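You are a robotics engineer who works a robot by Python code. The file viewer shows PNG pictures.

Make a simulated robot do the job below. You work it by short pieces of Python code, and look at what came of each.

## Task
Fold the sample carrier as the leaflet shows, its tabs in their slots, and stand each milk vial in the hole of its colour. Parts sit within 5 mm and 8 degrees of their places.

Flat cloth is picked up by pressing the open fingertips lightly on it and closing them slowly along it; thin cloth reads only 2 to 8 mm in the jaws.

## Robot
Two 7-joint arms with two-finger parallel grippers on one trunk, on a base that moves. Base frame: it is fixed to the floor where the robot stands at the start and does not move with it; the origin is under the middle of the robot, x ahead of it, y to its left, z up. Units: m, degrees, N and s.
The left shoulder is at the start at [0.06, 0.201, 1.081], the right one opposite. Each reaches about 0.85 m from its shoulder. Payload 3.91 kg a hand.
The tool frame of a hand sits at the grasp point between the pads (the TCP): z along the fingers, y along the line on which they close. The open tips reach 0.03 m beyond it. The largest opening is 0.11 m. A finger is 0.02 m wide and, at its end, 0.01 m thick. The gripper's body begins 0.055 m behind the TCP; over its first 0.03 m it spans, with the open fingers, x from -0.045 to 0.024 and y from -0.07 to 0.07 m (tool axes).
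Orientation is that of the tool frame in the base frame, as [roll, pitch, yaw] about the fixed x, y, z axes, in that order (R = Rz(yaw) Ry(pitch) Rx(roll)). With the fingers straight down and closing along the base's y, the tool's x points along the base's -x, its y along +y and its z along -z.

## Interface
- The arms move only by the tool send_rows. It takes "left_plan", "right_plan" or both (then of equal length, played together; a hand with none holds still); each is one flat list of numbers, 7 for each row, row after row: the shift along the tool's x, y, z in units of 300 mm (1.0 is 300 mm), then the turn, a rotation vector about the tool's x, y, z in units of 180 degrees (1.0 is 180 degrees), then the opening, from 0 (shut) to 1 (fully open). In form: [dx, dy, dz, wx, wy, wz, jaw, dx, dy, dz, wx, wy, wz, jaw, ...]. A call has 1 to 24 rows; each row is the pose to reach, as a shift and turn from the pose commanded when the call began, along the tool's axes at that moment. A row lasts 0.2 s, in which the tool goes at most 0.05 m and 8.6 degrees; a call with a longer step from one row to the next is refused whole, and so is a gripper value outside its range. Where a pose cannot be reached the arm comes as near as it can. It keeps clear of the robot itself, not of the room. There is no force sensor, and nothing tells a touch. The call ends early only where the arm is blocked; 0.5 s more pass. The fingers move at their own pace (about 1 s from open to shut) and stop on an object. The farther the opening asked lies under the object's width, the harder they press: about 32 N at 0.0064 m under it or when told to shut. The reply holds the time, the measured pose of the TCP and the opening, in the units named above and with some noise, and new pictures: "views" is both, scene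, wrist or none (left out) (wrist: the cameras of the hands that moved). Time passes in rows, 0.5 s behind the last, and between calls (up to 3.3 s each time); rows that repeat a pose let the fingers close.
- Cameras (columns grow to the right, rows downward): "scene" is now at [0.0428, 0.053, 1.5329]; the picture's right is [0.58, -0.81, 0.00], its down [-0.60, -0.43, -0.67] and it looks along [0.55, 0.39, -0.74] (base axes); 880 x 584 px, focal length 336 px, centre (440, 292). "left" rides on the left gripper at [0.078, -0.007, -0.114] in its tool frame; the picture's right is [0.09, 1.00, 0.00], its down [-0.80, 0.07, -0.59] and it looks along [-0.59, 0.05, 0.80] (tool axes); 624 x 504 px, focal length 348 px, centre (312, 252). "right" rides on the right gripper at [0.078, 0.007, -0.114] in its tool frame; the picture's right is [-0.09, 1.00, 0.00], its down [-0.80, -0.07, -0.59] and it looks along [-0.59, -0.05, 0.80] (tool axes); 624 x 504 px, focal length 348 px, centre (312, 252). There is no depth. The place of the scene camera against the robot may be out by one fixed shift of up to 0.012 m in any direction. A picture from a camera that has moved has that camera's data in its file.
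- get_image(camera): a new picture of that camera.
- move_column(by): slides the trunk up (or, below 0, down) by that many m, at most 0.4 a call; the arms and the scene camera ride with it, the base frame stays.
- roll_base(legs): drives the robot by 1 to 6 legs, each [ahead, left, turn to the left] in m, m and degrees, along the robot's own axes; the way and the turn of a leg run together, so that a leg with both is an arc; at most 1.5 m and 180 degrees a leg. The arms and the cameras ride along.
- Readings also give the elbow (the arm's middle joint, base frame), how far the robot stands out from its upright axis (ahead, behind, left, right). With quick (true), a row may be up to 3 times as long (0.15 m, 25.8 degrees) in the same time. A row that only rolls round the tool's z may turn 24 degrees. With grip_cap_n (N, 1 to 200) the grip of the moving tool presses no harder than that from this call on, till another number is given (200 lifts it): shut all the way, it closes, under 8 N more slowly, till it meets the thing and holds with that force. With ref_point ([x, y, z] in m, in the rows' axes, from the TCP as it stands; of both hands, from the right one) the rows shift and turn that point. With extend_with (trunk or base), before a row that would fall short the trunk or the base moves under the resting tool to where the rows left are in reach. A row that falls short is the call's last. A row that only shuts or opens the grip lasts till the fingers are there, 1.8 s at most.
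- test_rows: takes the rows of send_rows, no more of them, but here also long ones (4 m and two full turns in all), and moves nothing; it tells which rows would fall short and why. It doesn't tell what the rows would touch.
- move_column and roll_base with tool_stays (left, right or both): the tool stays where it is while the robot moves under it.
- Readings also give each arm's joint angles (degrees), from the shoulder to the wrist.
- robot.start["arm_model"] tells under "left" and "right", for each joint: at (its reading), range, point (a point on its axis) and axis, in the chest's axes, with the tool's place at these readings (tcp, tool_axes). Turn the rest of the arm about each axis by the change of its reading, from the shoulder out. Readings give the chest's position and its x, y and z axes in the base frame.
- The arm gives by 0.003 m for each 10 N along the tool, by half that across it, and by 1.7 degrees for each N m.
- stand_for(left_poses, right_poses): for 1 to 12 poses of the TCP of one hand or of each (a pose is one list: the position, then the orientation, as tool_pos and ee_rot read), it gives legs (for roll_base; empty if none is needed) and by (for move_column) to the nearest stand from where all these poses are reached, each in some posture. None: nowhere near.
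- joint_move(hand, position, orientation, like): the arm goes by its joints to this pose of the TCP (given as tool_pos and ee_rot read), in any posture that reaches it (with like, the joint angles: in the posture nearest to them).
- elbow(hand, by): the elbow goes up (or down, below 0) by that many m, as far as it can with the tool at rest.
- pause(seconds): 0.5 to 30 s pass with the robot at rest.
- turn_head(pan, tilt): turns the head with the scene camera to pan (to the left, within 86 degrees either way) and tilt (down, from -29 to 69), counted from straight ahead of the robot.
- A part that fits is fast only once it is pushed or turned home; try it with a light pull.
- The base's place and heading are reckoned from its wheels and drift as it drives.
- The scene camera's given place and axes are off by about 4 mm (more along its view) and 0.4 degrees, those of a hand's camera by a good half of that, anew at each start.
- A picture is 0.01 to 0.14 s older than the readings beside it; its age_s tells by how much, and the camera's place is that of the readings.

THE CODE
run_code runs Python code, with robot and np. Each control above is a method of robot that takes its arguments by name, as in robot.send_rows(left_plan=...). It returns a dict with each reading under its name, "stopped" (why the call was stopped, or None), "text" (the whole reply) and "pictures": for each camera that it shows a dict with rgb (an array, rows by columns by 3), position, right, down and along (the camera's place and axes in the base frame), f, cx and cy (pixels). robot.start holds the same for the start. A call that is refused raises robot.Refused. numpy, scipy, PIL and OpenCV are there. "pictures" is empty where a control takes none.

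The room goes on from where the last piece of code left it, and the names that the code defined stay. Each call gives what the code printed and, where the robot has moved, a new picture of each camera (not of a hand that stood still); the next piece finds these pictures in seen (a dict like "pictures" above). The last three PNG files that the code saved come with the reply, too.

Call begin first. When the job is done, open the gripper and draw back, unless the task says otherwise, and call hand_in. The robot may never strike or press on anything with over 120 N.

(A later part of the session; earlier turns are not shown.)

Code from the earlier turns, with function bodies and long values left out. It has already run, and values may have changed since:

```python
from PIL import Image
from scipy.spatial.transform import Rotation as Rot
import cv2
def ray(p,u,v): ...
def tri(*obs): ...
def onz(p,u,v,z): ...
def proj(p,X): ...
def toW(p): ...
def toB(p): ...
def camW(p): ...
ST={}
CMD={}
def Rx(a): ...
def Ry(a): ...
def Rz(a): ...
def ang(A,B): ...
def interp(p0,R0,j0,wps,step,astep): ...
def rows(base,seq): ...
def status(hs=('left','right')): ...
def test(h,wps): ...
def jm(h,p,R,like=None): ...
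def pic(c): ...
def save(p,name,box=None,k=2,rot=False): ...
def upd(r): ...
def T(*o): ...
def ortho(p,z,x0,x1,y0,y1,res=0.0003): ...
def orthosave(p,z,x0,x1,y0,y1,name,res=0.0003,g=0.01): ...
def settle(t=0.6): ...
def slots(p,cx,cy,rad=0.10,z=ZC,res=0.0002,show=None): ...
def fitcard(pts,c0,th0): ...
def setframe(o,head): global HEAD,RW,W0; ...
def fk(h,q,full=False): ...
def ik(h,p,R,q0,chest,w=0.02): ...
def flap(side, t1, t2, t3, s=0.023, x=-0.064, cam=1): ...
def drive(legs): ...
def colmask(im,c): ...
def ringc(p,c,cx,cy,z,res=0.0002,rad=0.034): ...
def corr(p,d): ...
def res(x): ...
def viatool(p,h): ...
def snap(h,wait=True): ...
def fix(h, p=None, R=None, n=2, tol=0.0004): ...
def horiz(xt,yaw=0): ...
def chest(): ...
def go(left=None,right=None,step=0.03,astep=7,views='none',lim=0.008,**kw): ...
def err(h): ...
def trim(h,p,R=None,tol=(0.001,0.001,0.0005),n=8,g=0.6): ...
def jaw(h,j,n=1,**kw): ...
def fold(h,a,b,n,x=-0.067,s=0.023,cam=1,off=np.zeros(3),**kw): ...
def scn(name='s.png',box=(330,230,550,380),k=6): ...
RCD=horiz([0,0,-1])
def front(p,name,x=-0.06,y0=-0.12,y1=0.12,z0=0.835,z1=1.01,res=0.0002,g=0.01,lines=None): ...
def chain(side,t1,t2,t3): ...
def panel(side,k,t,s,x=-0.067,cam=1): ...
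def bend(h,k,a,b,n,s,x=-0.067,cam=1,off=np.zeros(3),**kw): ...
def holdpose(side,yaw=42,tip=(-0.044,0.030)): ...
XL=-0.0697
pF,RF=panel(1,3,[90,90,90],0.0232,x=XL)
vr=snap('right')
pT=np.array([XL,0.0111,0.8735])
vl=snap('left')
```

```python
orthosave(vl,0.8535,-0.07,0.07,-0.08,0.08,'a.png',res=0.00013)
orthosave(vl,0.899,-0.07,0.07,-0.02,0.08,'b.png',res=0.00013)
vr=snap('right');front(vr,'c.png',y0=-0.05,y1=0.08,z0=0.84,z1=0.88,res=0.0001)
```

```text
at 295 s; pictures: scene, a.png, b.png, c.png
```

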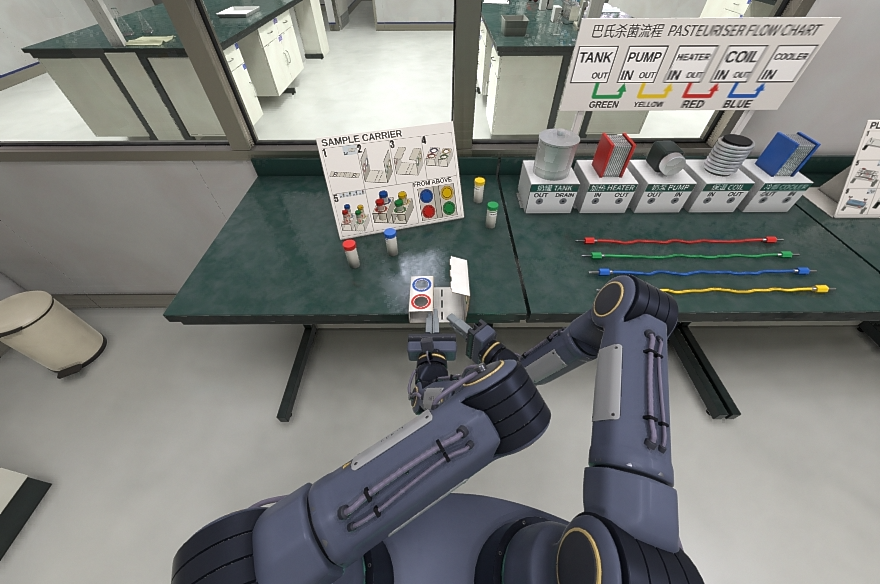

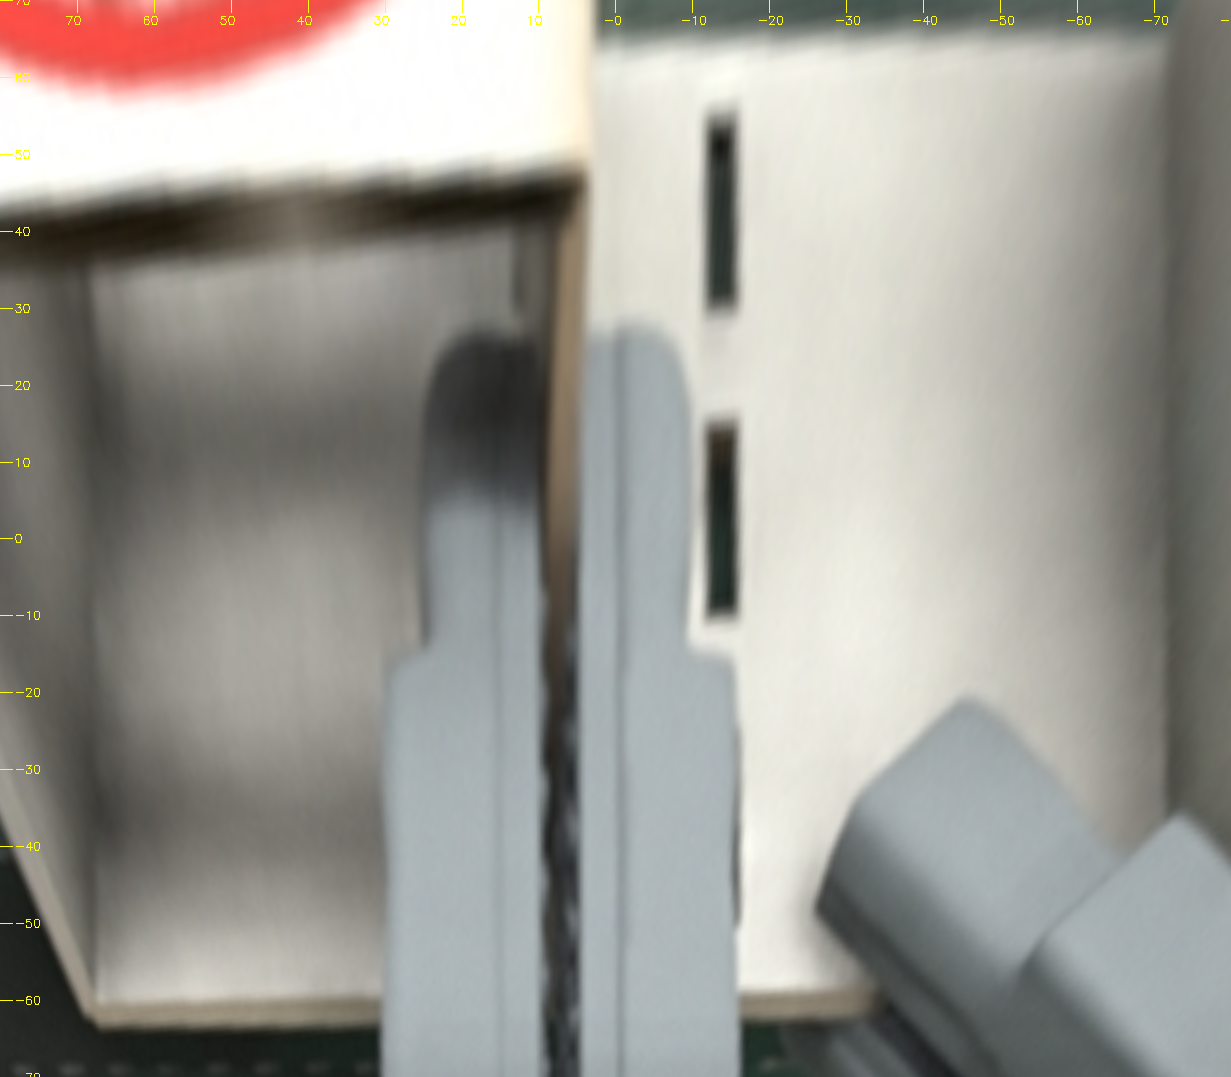

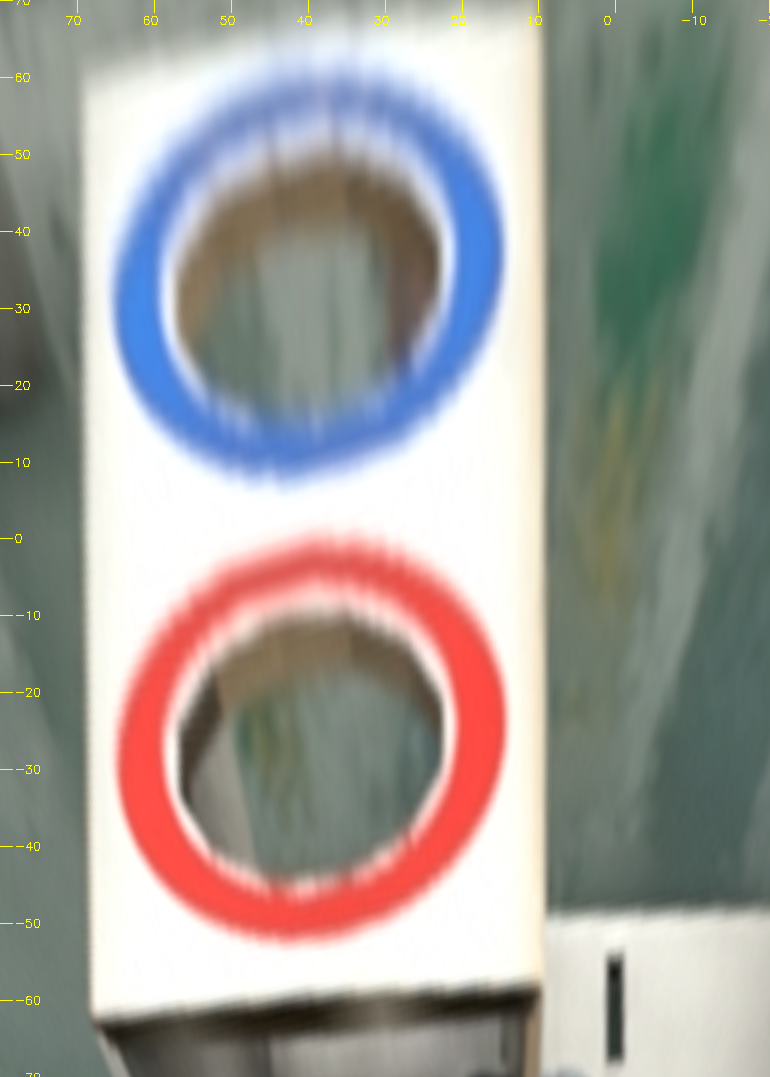

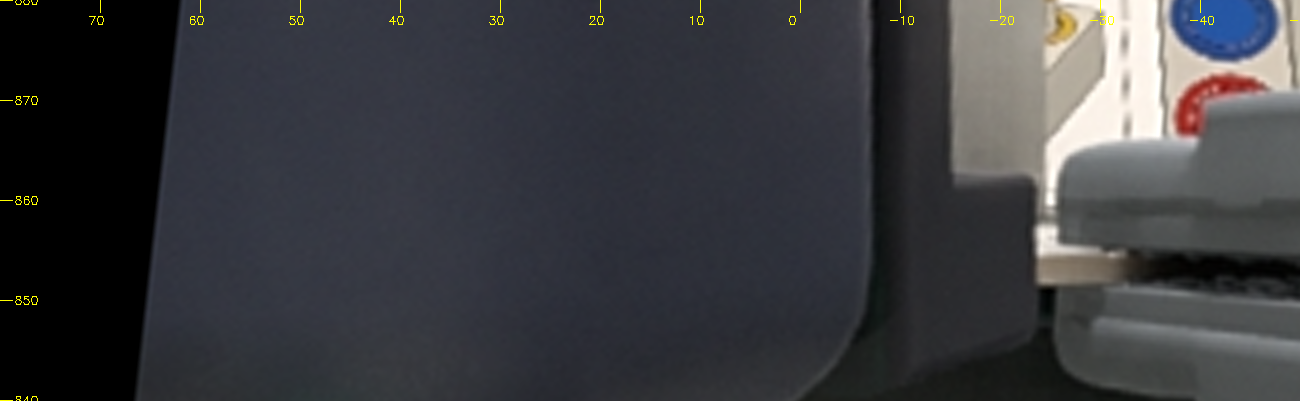

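```python
def both(): print('L',(ST['left'][0]*1000).round(1),*err('left'),'R',(ST['right'][0]*1000).round(1),*err('right'))
settle();both()
go(right=(CMD['right'][0]+[0,0,-0.0013],None));both()
p0=CMD['left'][0].copy()
for d in([0,0.001,0],[0,-0.001,0],[0,0,-0.0008]):
    go(left=(p0+d,None));both()
```

```text
L [-69.5  11.  875.3] [ 1.2 -0.9  2.5] [-0.2 -0.2  0.1] R [-67.1 -50.6 853.3] [0.4 0.5 2.6] [-0.   0.   0.2]
L [-69.6  10.9 874.9] [ 1.1 -0.9  2.1] [-0.  -0.2 -0.2] R [-65.7 -51.1 850.8] [1.8 0.  1.4] [ 0.2 -0.1  0.1]
L [-69.6  11.1 874.9] [ 1.  -1.8  2.1] [-0.1 -0.3 -0. ] R [-65.7 -51.1 850.8] [1.8 0.  1.4] [ 0.2 -0.1  0.1]
L [-69.6  10.9 874.8] [1.1 0.1 2. ] [-0.  -0.2  0.2] R [-65.6 -51.1 850.8] [ 1.9 -0.   1.4] [ 0.2 -0.1  0.1]
L [-69.6  10.9 874.8] [ 1.1 -0.9  2.8] [-0.  -0.2 -0. ] R [-65.6 -51.1 850.8] [ 1.9 -0.   1.4] [ 0.2 -0.2  0.2]
at 297 s; pictures: scene, left
```

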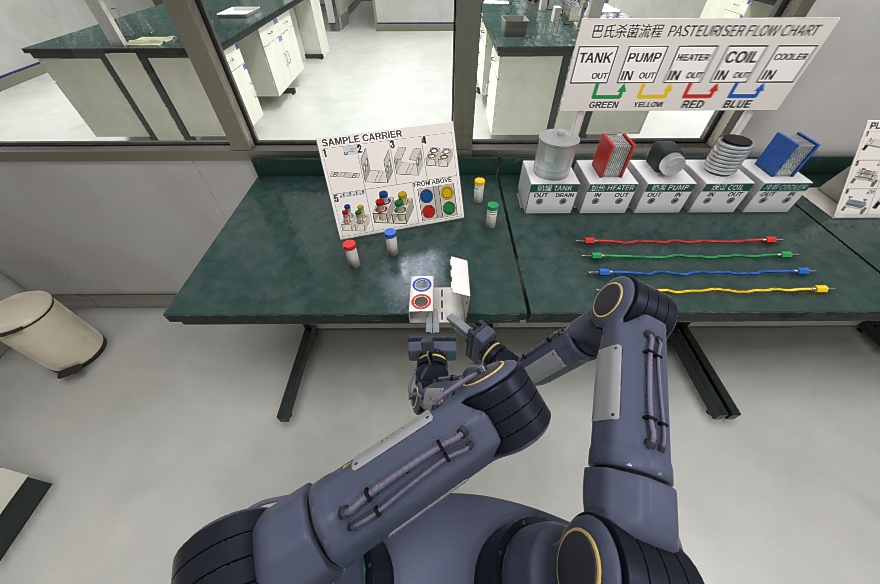

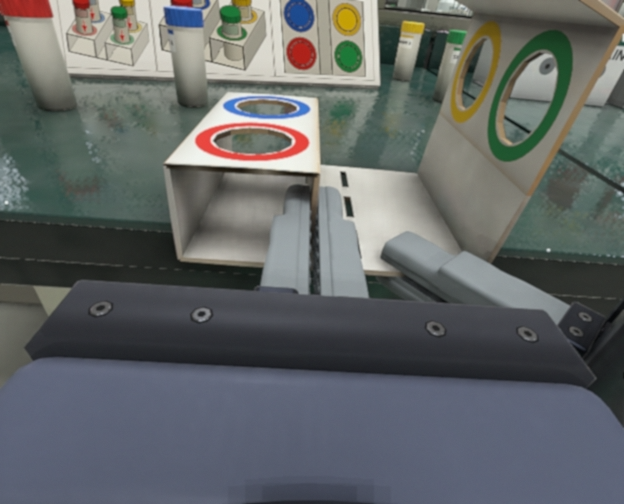

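```python
vl=snap('left')
front(vl,'a.png',y0=-0.03,y1=0.08,z0=0.84,z1=0.915,res=0.00008,lines=[chain(1,90,90,90)-[0.0015,0]])
vr=snap('right');front(vr,'c.png',y0=-0.05,y1=0.0,z0=0.84,z1=0.88,res=0.0001)
```

```text
at 298 s; pictures: scene, left, a.png, c.png
```

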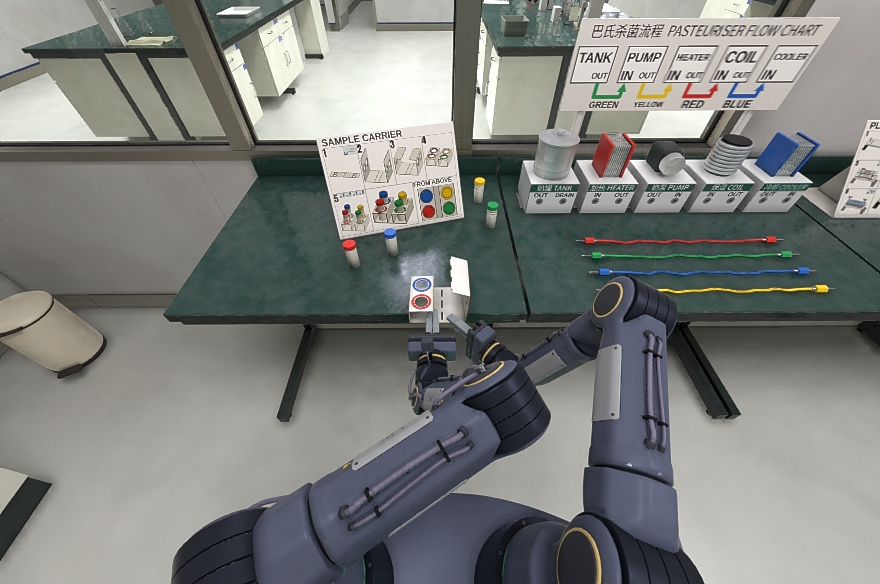

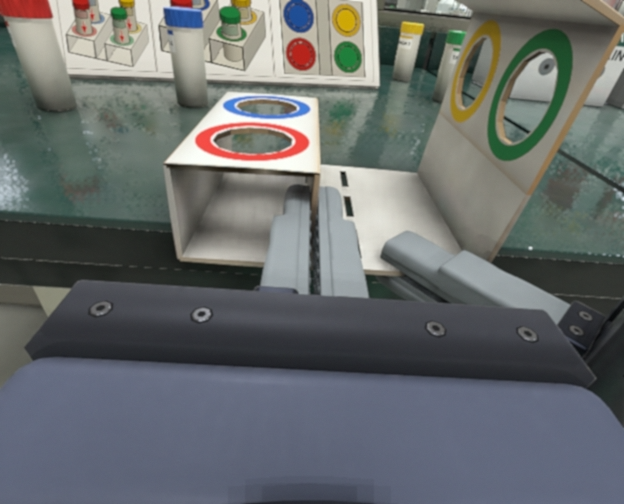

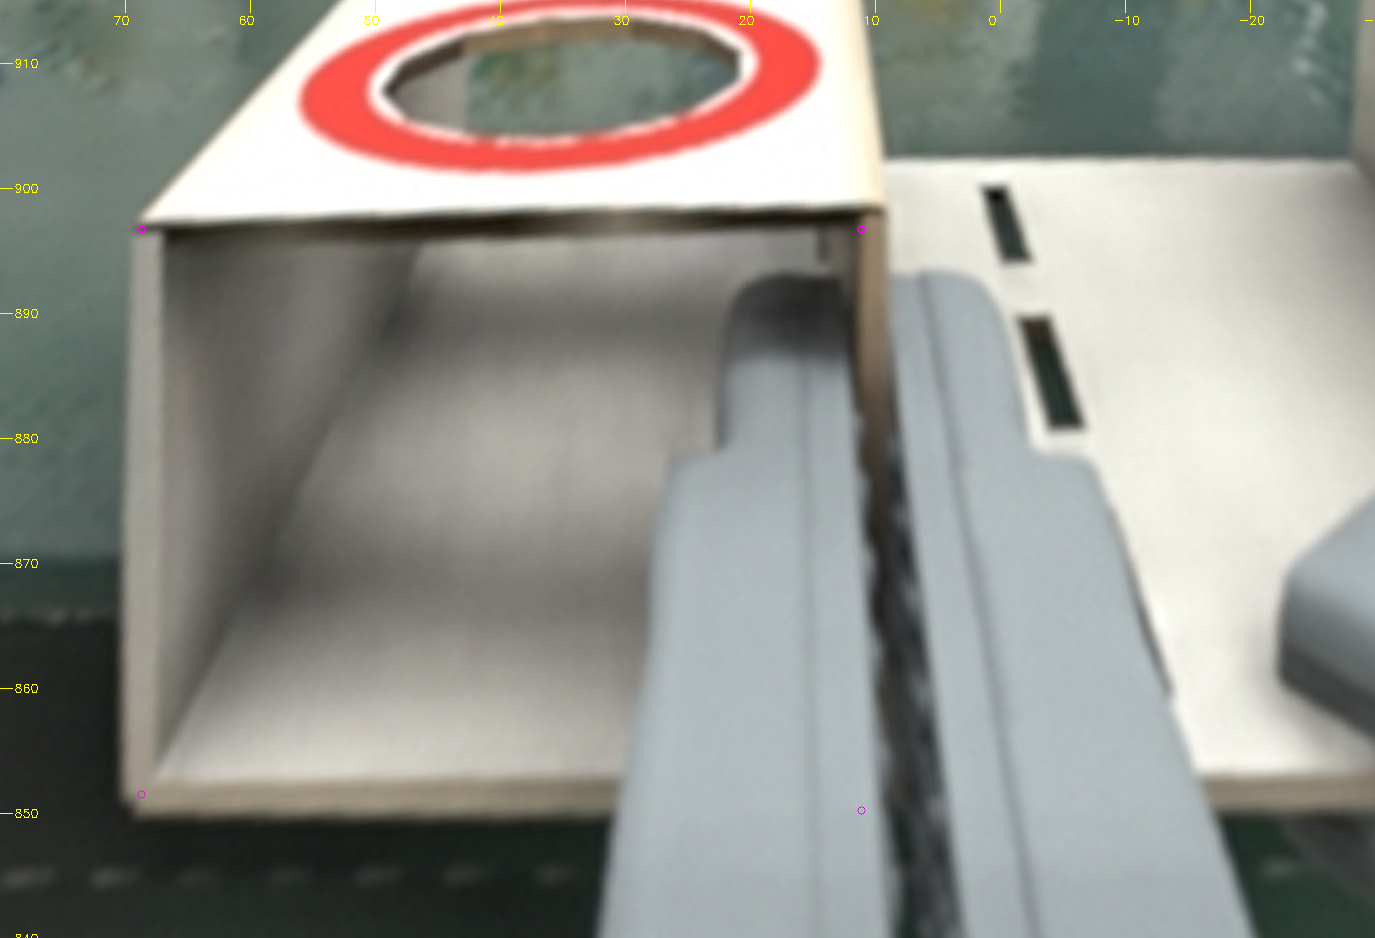

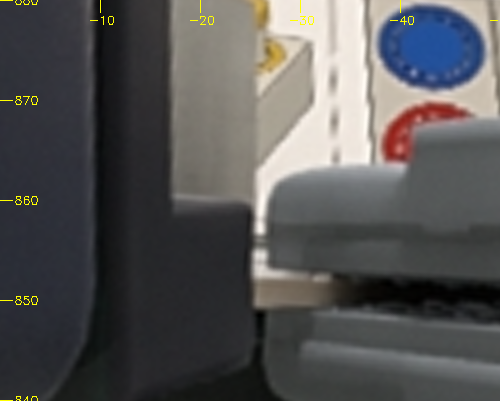

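```python
def shift(a,b,box):
    A=cv2.cvtColor(a['rgb'],cv2.COLOR_RGB2GRAY).astype(np.float32);B=cv2.cvtColor(b['rgb'],cv2.COLOR_RGB2GRAY).astype(np.float32)
    x0,y0,x1,y1=box;k=4
    T_=cv2.resize(A[y0:y1,x0:x1],None,fx=k,fy=k,interpolation=cv2.INTER_CUBIC);S=cv2.resize(B[y0-15:y1+15,x0-15:x1+15],None,fx=k,fy=k,interpolation=cv2.INTER_CUBIC)
    m=cv2.matchTemplate(S,T_,cv2.TM_CCOEFF_NORMED);_,mx,_,loc=cv2.minMaxLoc(m);return loc[0]/k-15,loc[1]/k-15,round(mx,2)
ref=vl
for dz in (0.0015,0.001,0.001,0.001):
    go(left=(CMD['left'][0]+[0,0,dz],None));v=snap('left');both();print('  base corner shift px',shift(ref,v,(170,240,250,275)),'slots',shift(ref,v,(338,160,380,222)))
```

```text
L [-69.7  10.8 874.3] [ 0.9 -1.1  0.8] [-0.  -0.3  0.1] R [-65.5 -51.2 850.8] [ 2.  -0.   1.4] [0.3 0.  0.1]
  base corner shift px (0.0, 0.0, 1.0) slots (0.0, 0.0, 1.0)
L [-69.7  10.9 874.7] [ 0.9 -1.   0.2] [ 0.  0. -0.] R [-65.5 -51.2 850.9] [ 2.  -0.   1.5] [0.3 0.  0.1]
  base corner shift px (0.25, 0.5, 1.0) slots (0.0, 0.25, 1.0)
L [-70.8  11.4 875.8] [-0.2 -0.5  0.3] [-0.1 -0.   0.1] R [-65.5 -51.  850.8] [1.9 0.1 1.4] [0.3 0.  0.1]
  base corner shift px (0.75, 1.75, 1.0) slots (0.0, 1.5, 1.0)
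L [-69.9  11.5 876.5] [ 0.7 -0.4  0. ] [-0.1 -0.   0.1] R [-65.5 -51.  850.8] [1.9 0.1 1.4] [0.3 0.  0.1]
  base corner shift px (1.0, 3.75, 1.0) slots (-0.25, 3.25, 0.99)
at 302 s; pictures: scene, left
```

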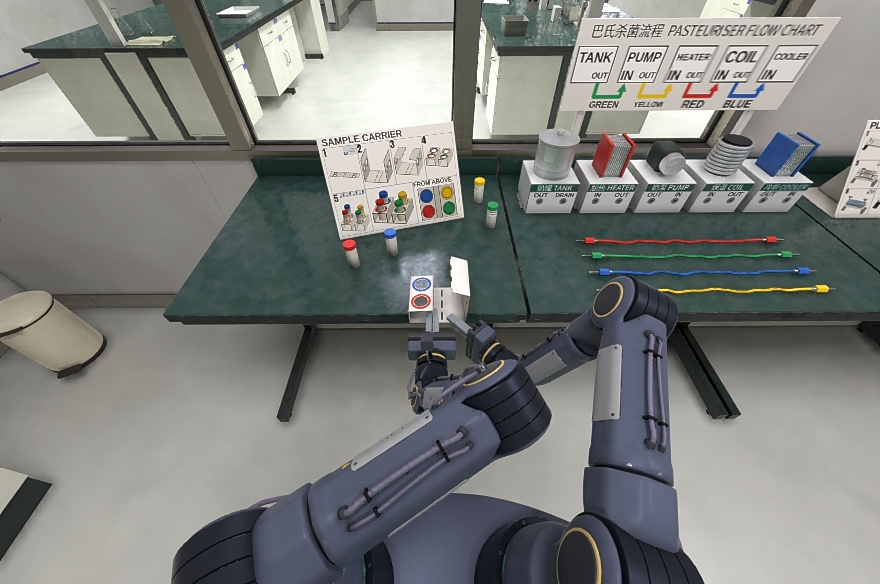

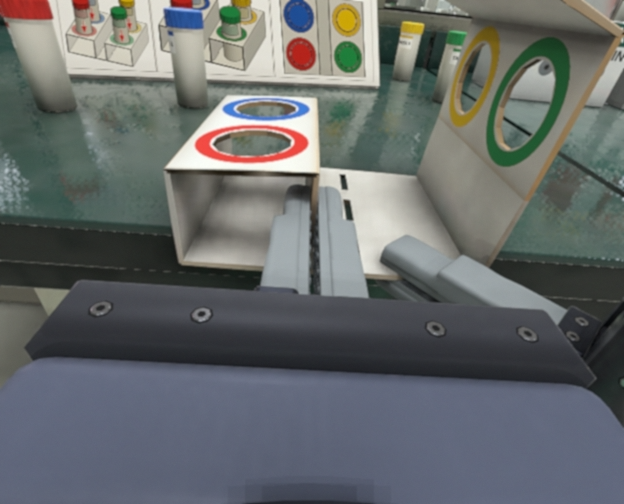

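```python
go(right=(CMD['right'][0]+[0,0,0.0006],None));both()
for dz in (-0.001,-0.001,-0.001,-0.001,-0.001,-0.001):
    go(left=(CMD['left'][0]+[0,0,dz],None));v=snap('left');both();print('  base corner shift px',shift(ref,v,(170,240,250,275)),'slots',shift(ref,v,(338,160,380,222)))
```

```text
L [-69.9  11.5 876.5] [ 0.7 -0.4  0. ] [-0.1 -0.  -0. ] R [-65.5 -51.  850.9] [1.9 0.1 0.9] [0.3 0.  0.1]
L [-69.5  11.4 875.6] [ 1.1 -0.4  0.1] [-0.1  0.1 -0.1] R [-65.5 -51.2 850.9] [ 2.  -0.   0.9] [0.3 0.  0.1]
  base corner shift px (0.75, 2.0, 1.0) slots (0.0, 1.5, 1.0)
L [-69.9  11.  874.2] [ 0.8 -0.9 -0.3] [-0.1 -0.1 -0.1] R [-65.5 -51.2 850.8] [ 2.  -0.   0.8] [ 0.1 -0.3  0.1]
  base corner shift px (0.5, 0.75, 1.0) slots (0.0, 0.5, 1.0)
L [-69.9  11.  874.1] [ 0.8 -0.9  0.6] [-0.1 -0.2  0.2] R [-65.5 -51.3 850.8] [ 1.9 -0.1  0.8] [ 0.1 -0.1  0.1]
  base corner shift px (0.5, 0.75, 1.0) slots (0.0, 0.5, 1.0)
L [-71.   10.3 872.4] [-0.4 -1.6 -0.1] [ 0.1 -0.3 -0.1] R [-65.6 -51.2 850.7] [ 1.9 -0.1  0.7] [ 0.2 -0.3  0.3]
  base corner shift px (0.0, -0.25, 1.0) slots (0.0, -0.5, 1.0)
L [-71.   10.1 872.1] [-0.4 -1.8  0.6] [ 0.2 -0.3  0.1] R [-65.5 -51.3 850.7] [ 1.9 -0.1  0.7] [ 0.2 -0.3  0.3]
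  base corner shift px (-0.25, -0.5, 1.0) slots (0.0, -1.0, 1.0)
L [-69.7  11.5 873.2] [ 0.9 -0.4  2.7] [ 0.3 -0.5  0.1] R [-65.5 -51.3 850.7] [ 1.9 -0.1  0.7] [ 0.2 -0.3  0.2]
  base corner shift px (-0.25, -0.75, 1.0) slots (-0.25, -1.25, 1.0)
at 307 s; pictures: scene, left
```

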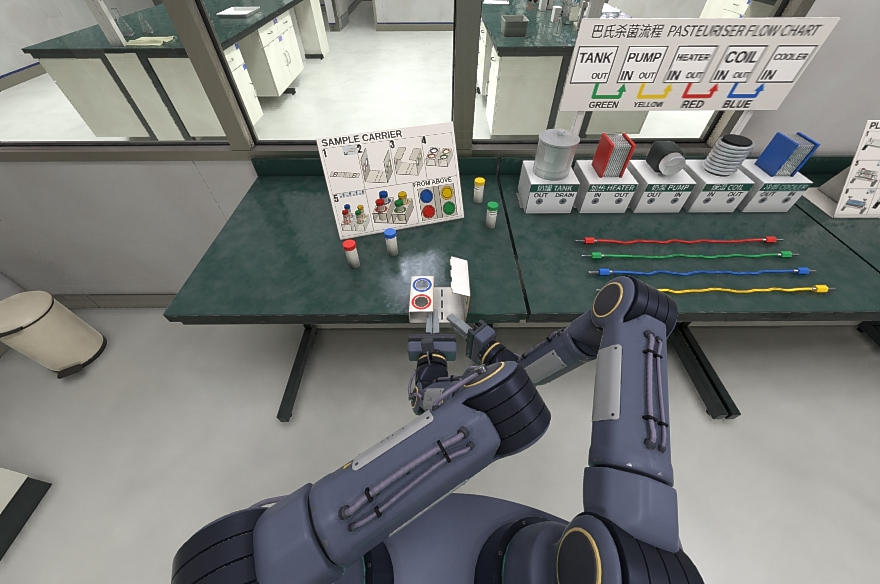

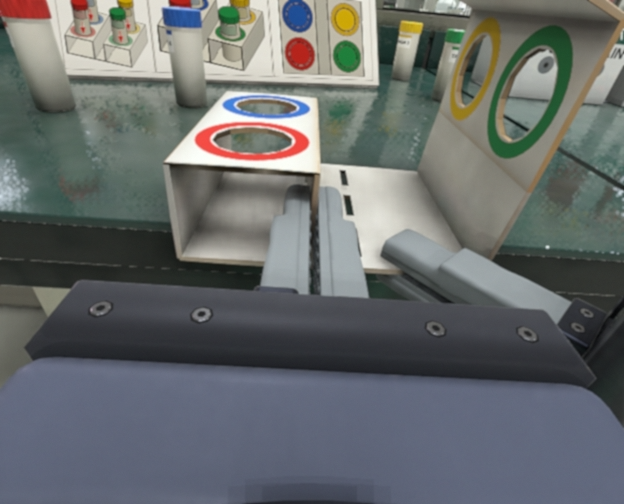

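```python
go(left=(CMD['left'][0]+[0,0,0.0022],None));v=snap('left');print(shift(ref,v,(170,240,250,275)))
jaw('left',0.14);v=snap('left');print(shift(ref,v,(170,240,250,275)),'top',shift(ref,v,(200,100,325,170)))
go(left=(CMD['left'][0]+[-0.04,0,0],None),step=0.008)
jaw('left',0.9)
vl=snap('left')
front(vl,'a.png',y0=-0.03,y1=0.08,z0=0.84,z1=0.915,res=0.00008,lines=[chain(1,90,90,90)-[0.0015,0]])
```

```text
(-0.25, -0.75, 1.0)
(2.0, -3.0, 0.88) top (3.25, -3.0, 0.98)
at 313 s; pictures: scene, left, a.png
```

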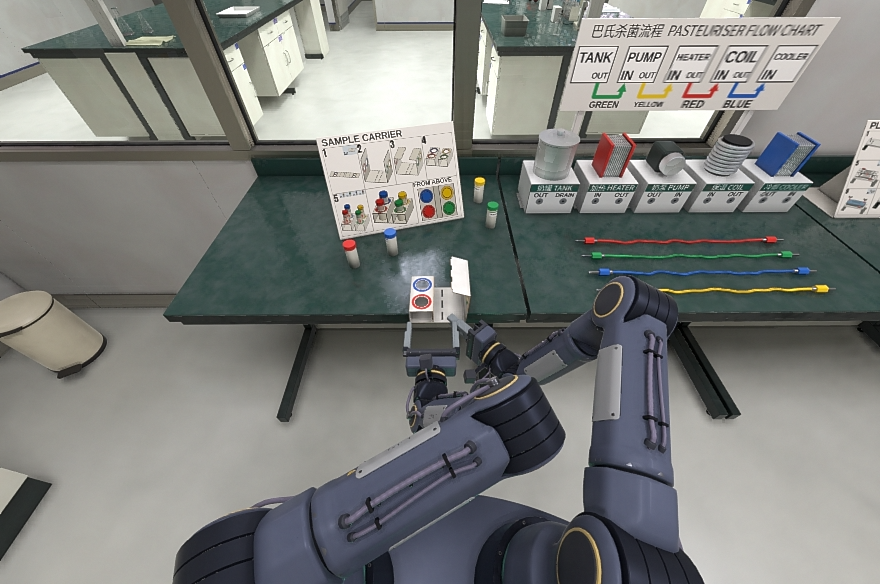

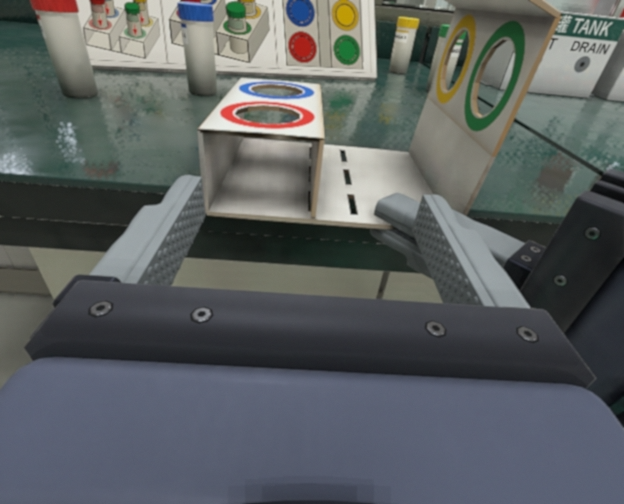

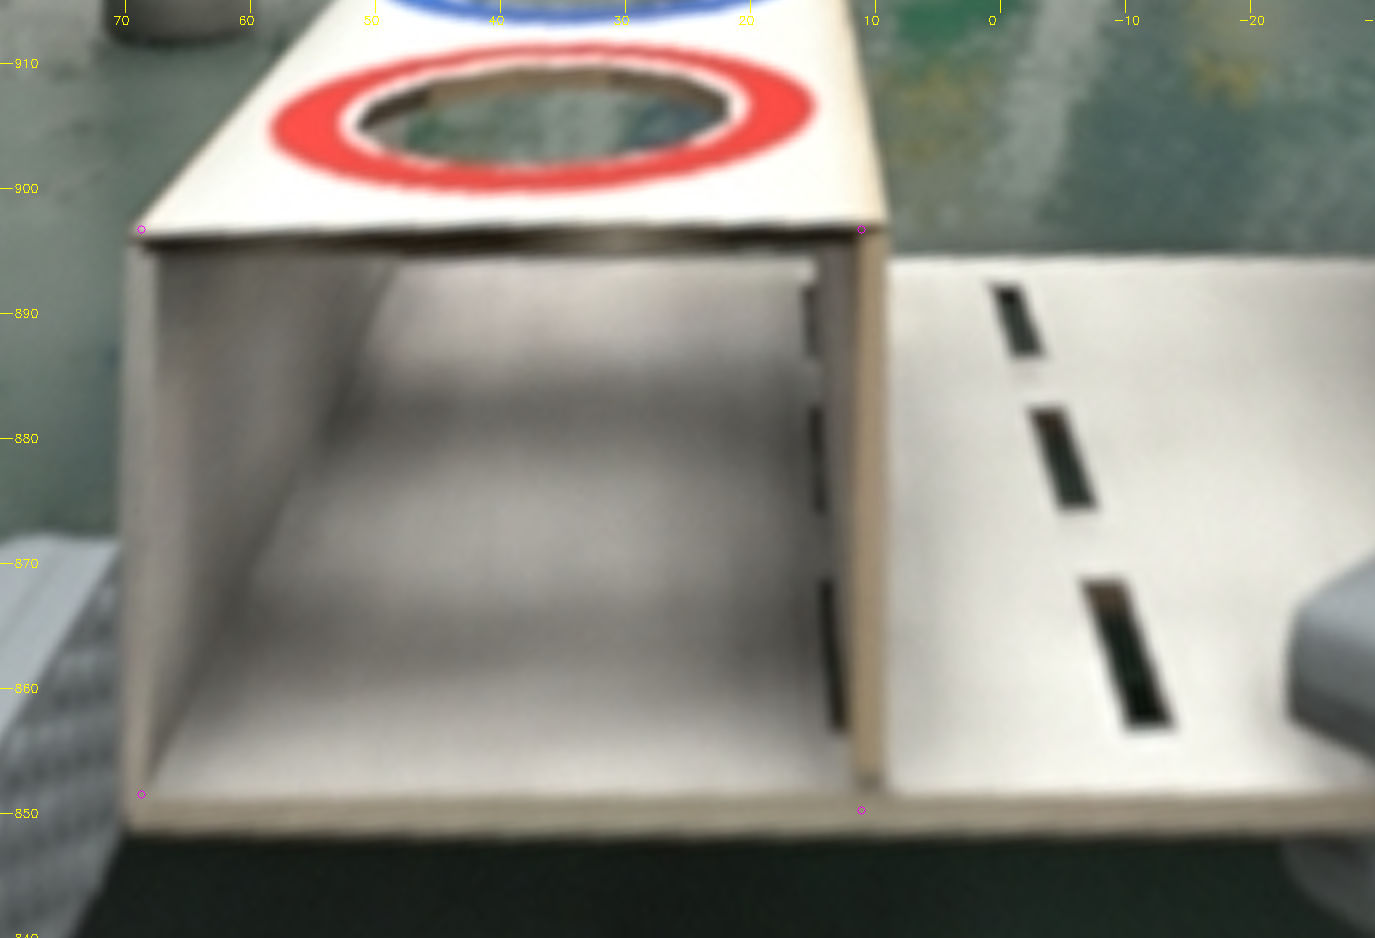

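```python
def rollpose(side,phi):
    a=np.radians(phi);return horiz([0,-side*np.cos(a),-np.sin(a)])
go(left=[([-0.15,0.05,0.89],rollpose(1,260),0.3),([-0.16,0.10,0.92],rollpose(1,180)),([-0.16,0.14,0.92],rollpose(1,90))])
jaw('right',0.3);go(right=(CMD['right'][0]+[-0.055,-0.025,0],None),step=0.015)
go(right=[([-0.15,-0.12,0.88],RCD,0.5),([-0.15,-0.04,0.915],RCD,1.0)])
v=snap('right');front(v,'b.png',y0=-0.11,y1=0.09,res=0.00015,z1=0.99,lines=[chain(1,90,90,90),chain(-1,84.5,3,73)])
status()
```

```text
left p [-0.16    0.141   0.9184] z [ 1.    -0.001 -0.003] y [0.001 1.    0.001] open 0.0331 q [-12.3, 70.9, -9.7, 130.9, 9.9, -109.9, -7.5] elb [-0.257  0.179  1.213]
right p [-0.1479 -0.0392  0.9157] z [ 1.    -0.001 -0.002] y [0.001 1.    0.003] open 0.11 q [-16.3, 75.5, 5.9, 121.6, 18.5, -108.0, -20.0] elb [-0.259 -0.142  1.194]
at 326 s; pictures: scene, right, left, b.png
```

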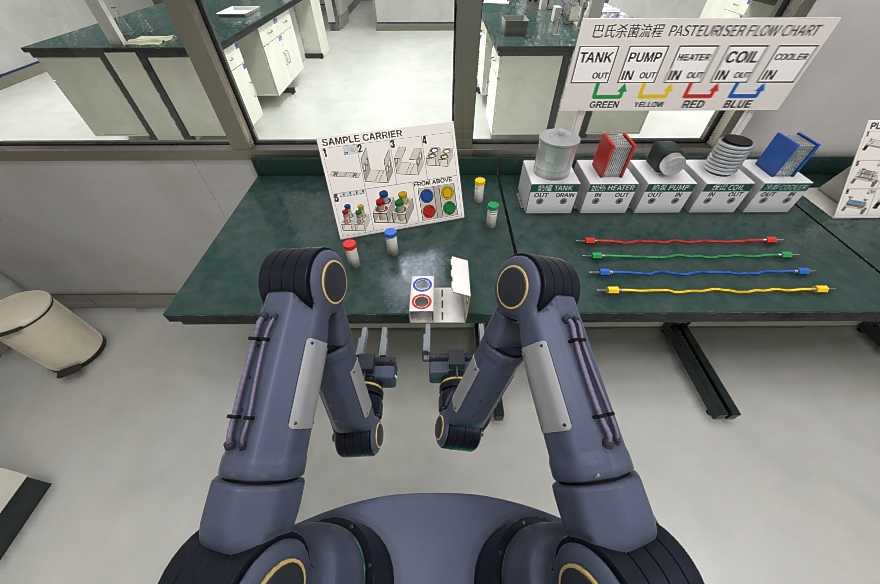

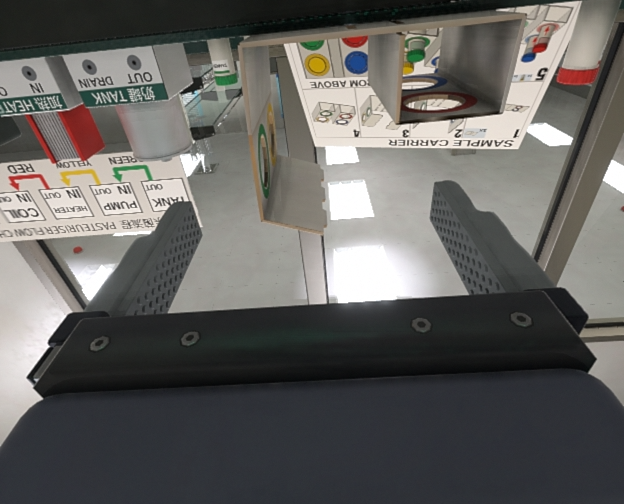

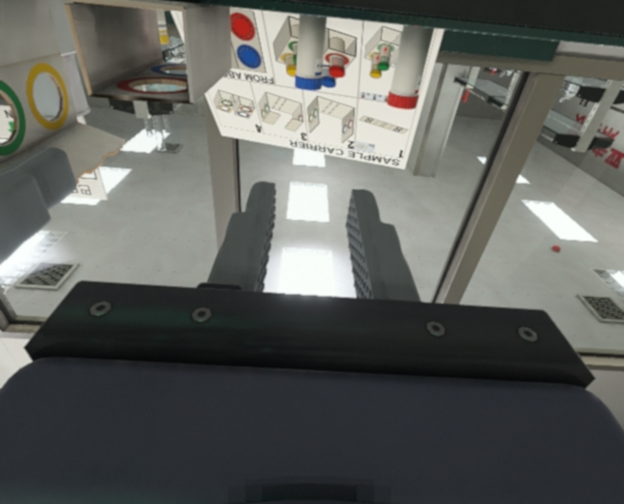

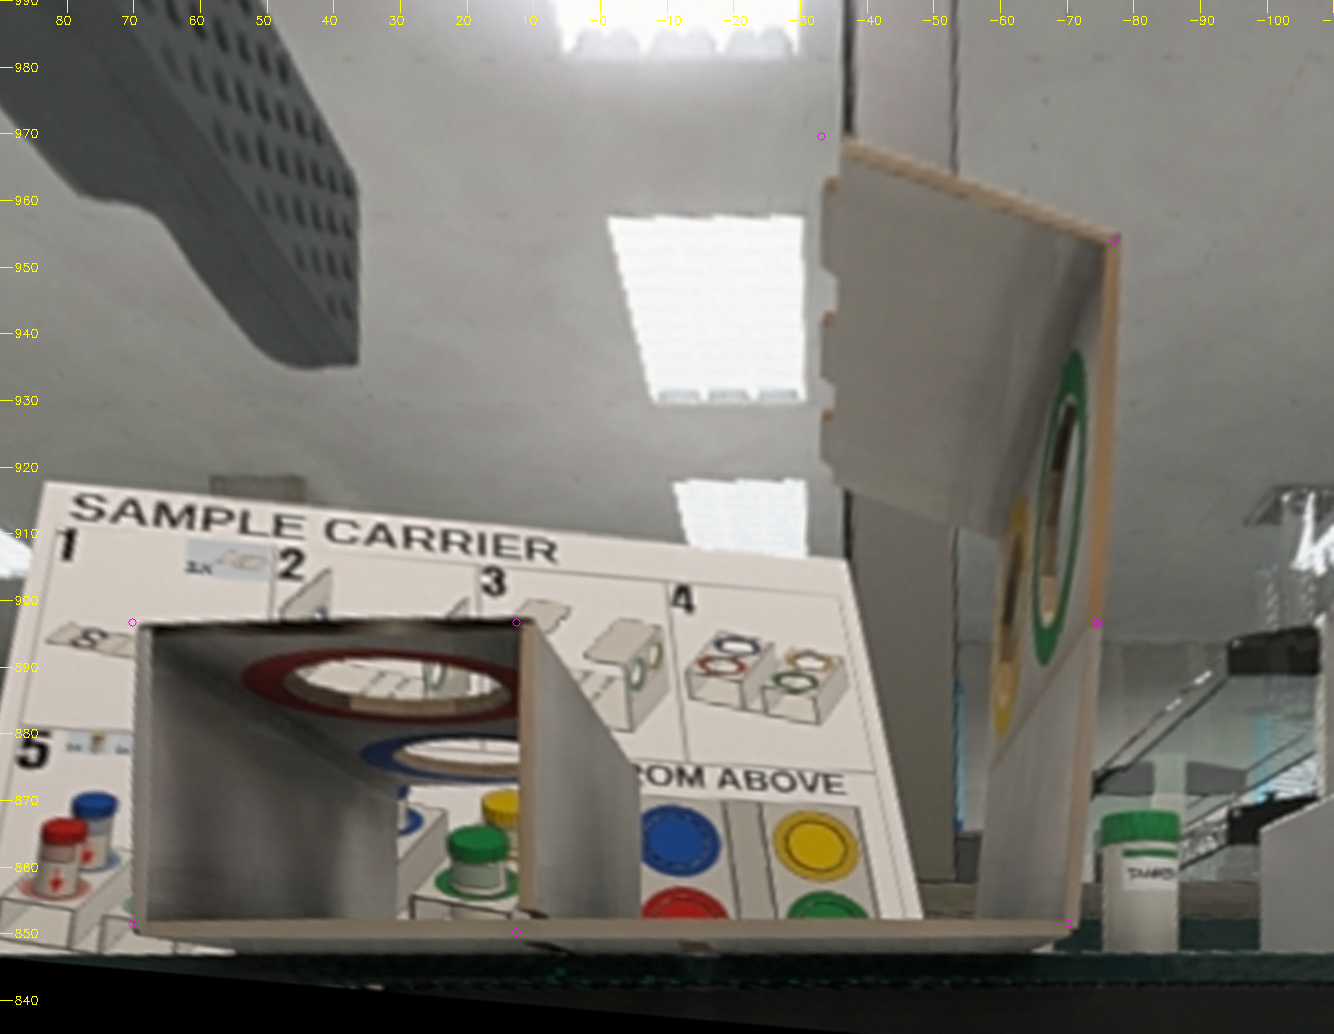

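```python
go(left=([-0.16,0.22,0.92],None))
go(right=([-0.125,0.01,0.86],Ry(-8)@RCD,1.0));v1=snap('right')
save(v1,'a.png',box=(200,60,440,200),k=6,rot=True)
go(right=([-0.115,-0.09,0.875],horiz([0,1,0],yaw=35),0.3));v2=snap('right')
im=Image.fromarray(v2['rgb']).crop((220,0,440,260)).resize((1100,1300),Image.LANCZOS).rotate(90,expand=True);im.save('b.png')
```

```text
at 333 s; pictures: scene, right, left, a.png, b.png
```

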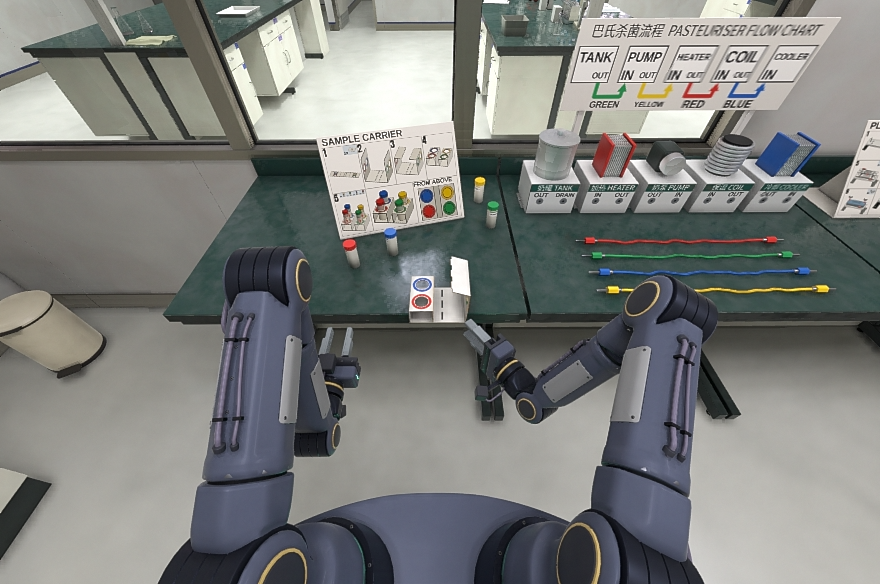

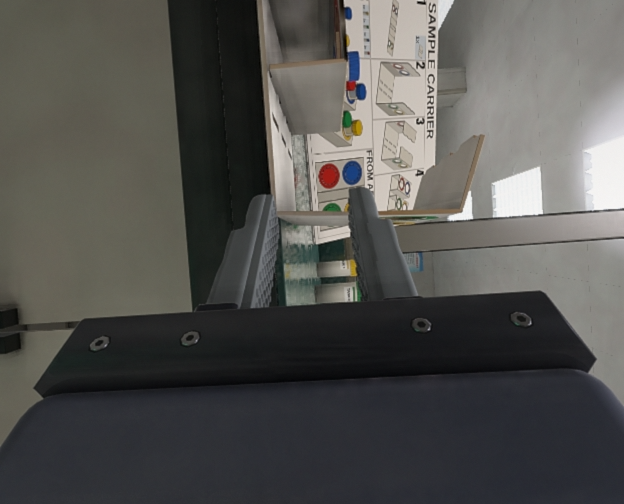

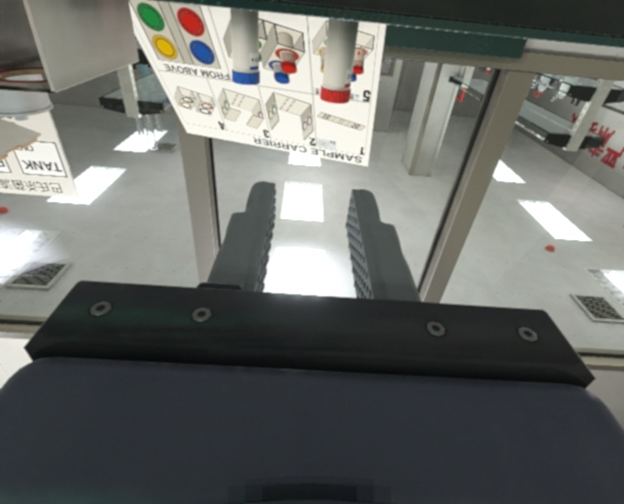

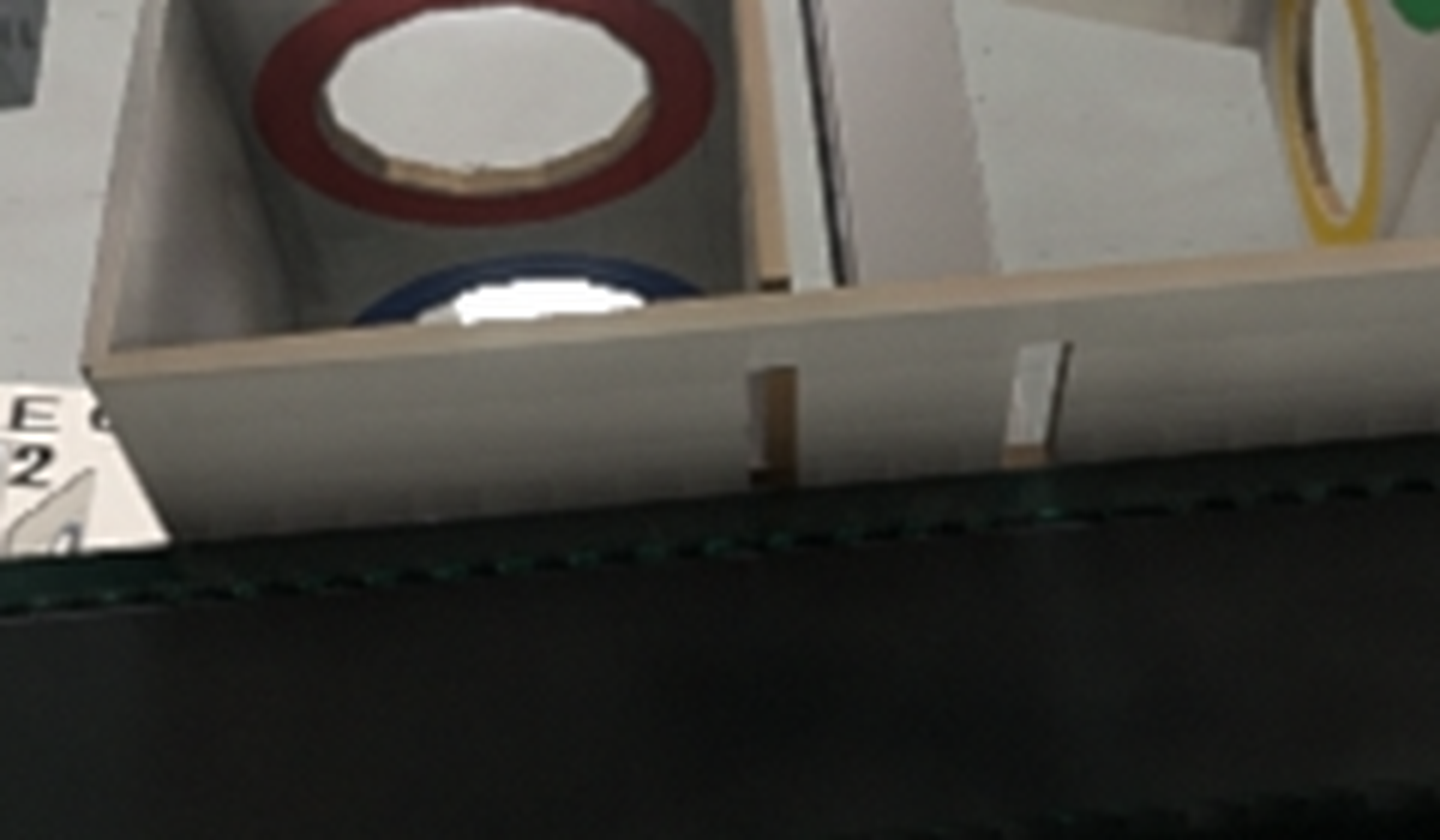

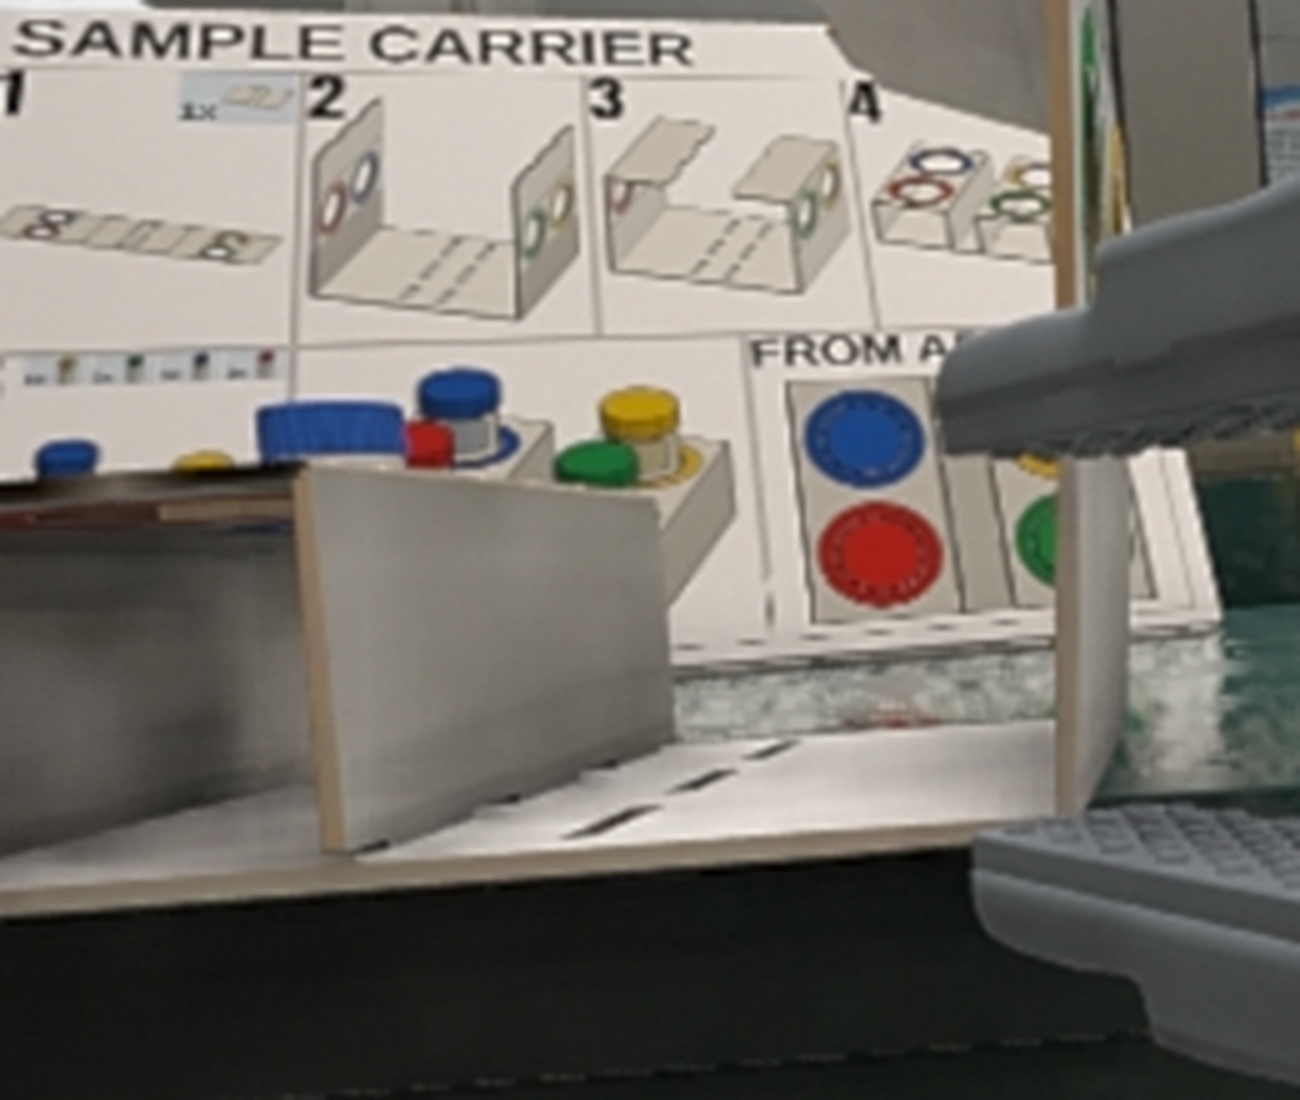

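```python
def rebias(h,n=6,d=(0.003,0,0)):
    p0,R0=CMD[h];E=[];A=[]
    for i in range(n):
        go(**{h:(p0+np.array(d)*[1,0,-1,0][i%4] if i<n-1 else p0,R0)});E.append(ST[h][0]-CMD[h][0]);A.append(Rot.from_matrix(ST[h][1]@CMD[h][1].T).as_rotvec())
    m=np.mean(E,0);a=np.mean(A,0);print('bias',h,(m*1000).round(1),(np.std(E,0)*1000).round(1),np.degrees(a).round(2))
    CMD[h]=(CMD[h][0]+m,Rot.from_rotvec(a).as_matrix()@CMD[h][1])
y0=-0.0008
pHl,RHl=holdpose(1,tip=(-0.045,0.032));pHl=pHl+[0,y0,-0.0003]
tR=[84.5,3,73];XR=-0.070
p,R=panel(-1,3,tR,0.0232,x=XR);print(p)
go(right=[([-0.15,-0.10,0.90],RCD,0.22),(p+[-0.06,0,0],R)],left=[([-0.15,0.13,0.88],RCD,0.2),(pHl+[-0.05,0.02,0],RHl)])
rebias('left',8);rebias('right',8)
go(left=(pHl,RHl),right=(p,R),step=0.012);both()
test('right',[panel(-1,3,t,0.0232,x=XR) for t in([84,20,85],[86,45,92],[88,70,92],[90,90,90])])
```

```text
[-0.07   -0.0552  0.9618]
bias left [ 0.2  0.5 -0.3] [0.4 0.6 0.4] [-0.34  0.03  0.25]
bias right [ 0.4 -0.4  0.4] [0.3 0.4 0.5] [ 0.03 -0.24  0.17]
L [-67.3  49.8 851.5] [-0.  -1.5  0. ] [ 0.2  0.1 -0.3] R [-71.5 -55.7 961.4] [-1.5 -0.6 -0.4] [ 0.1  0.1 -0.2]
every row is in reach
at 349 s; pictures: scene, right, left
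```

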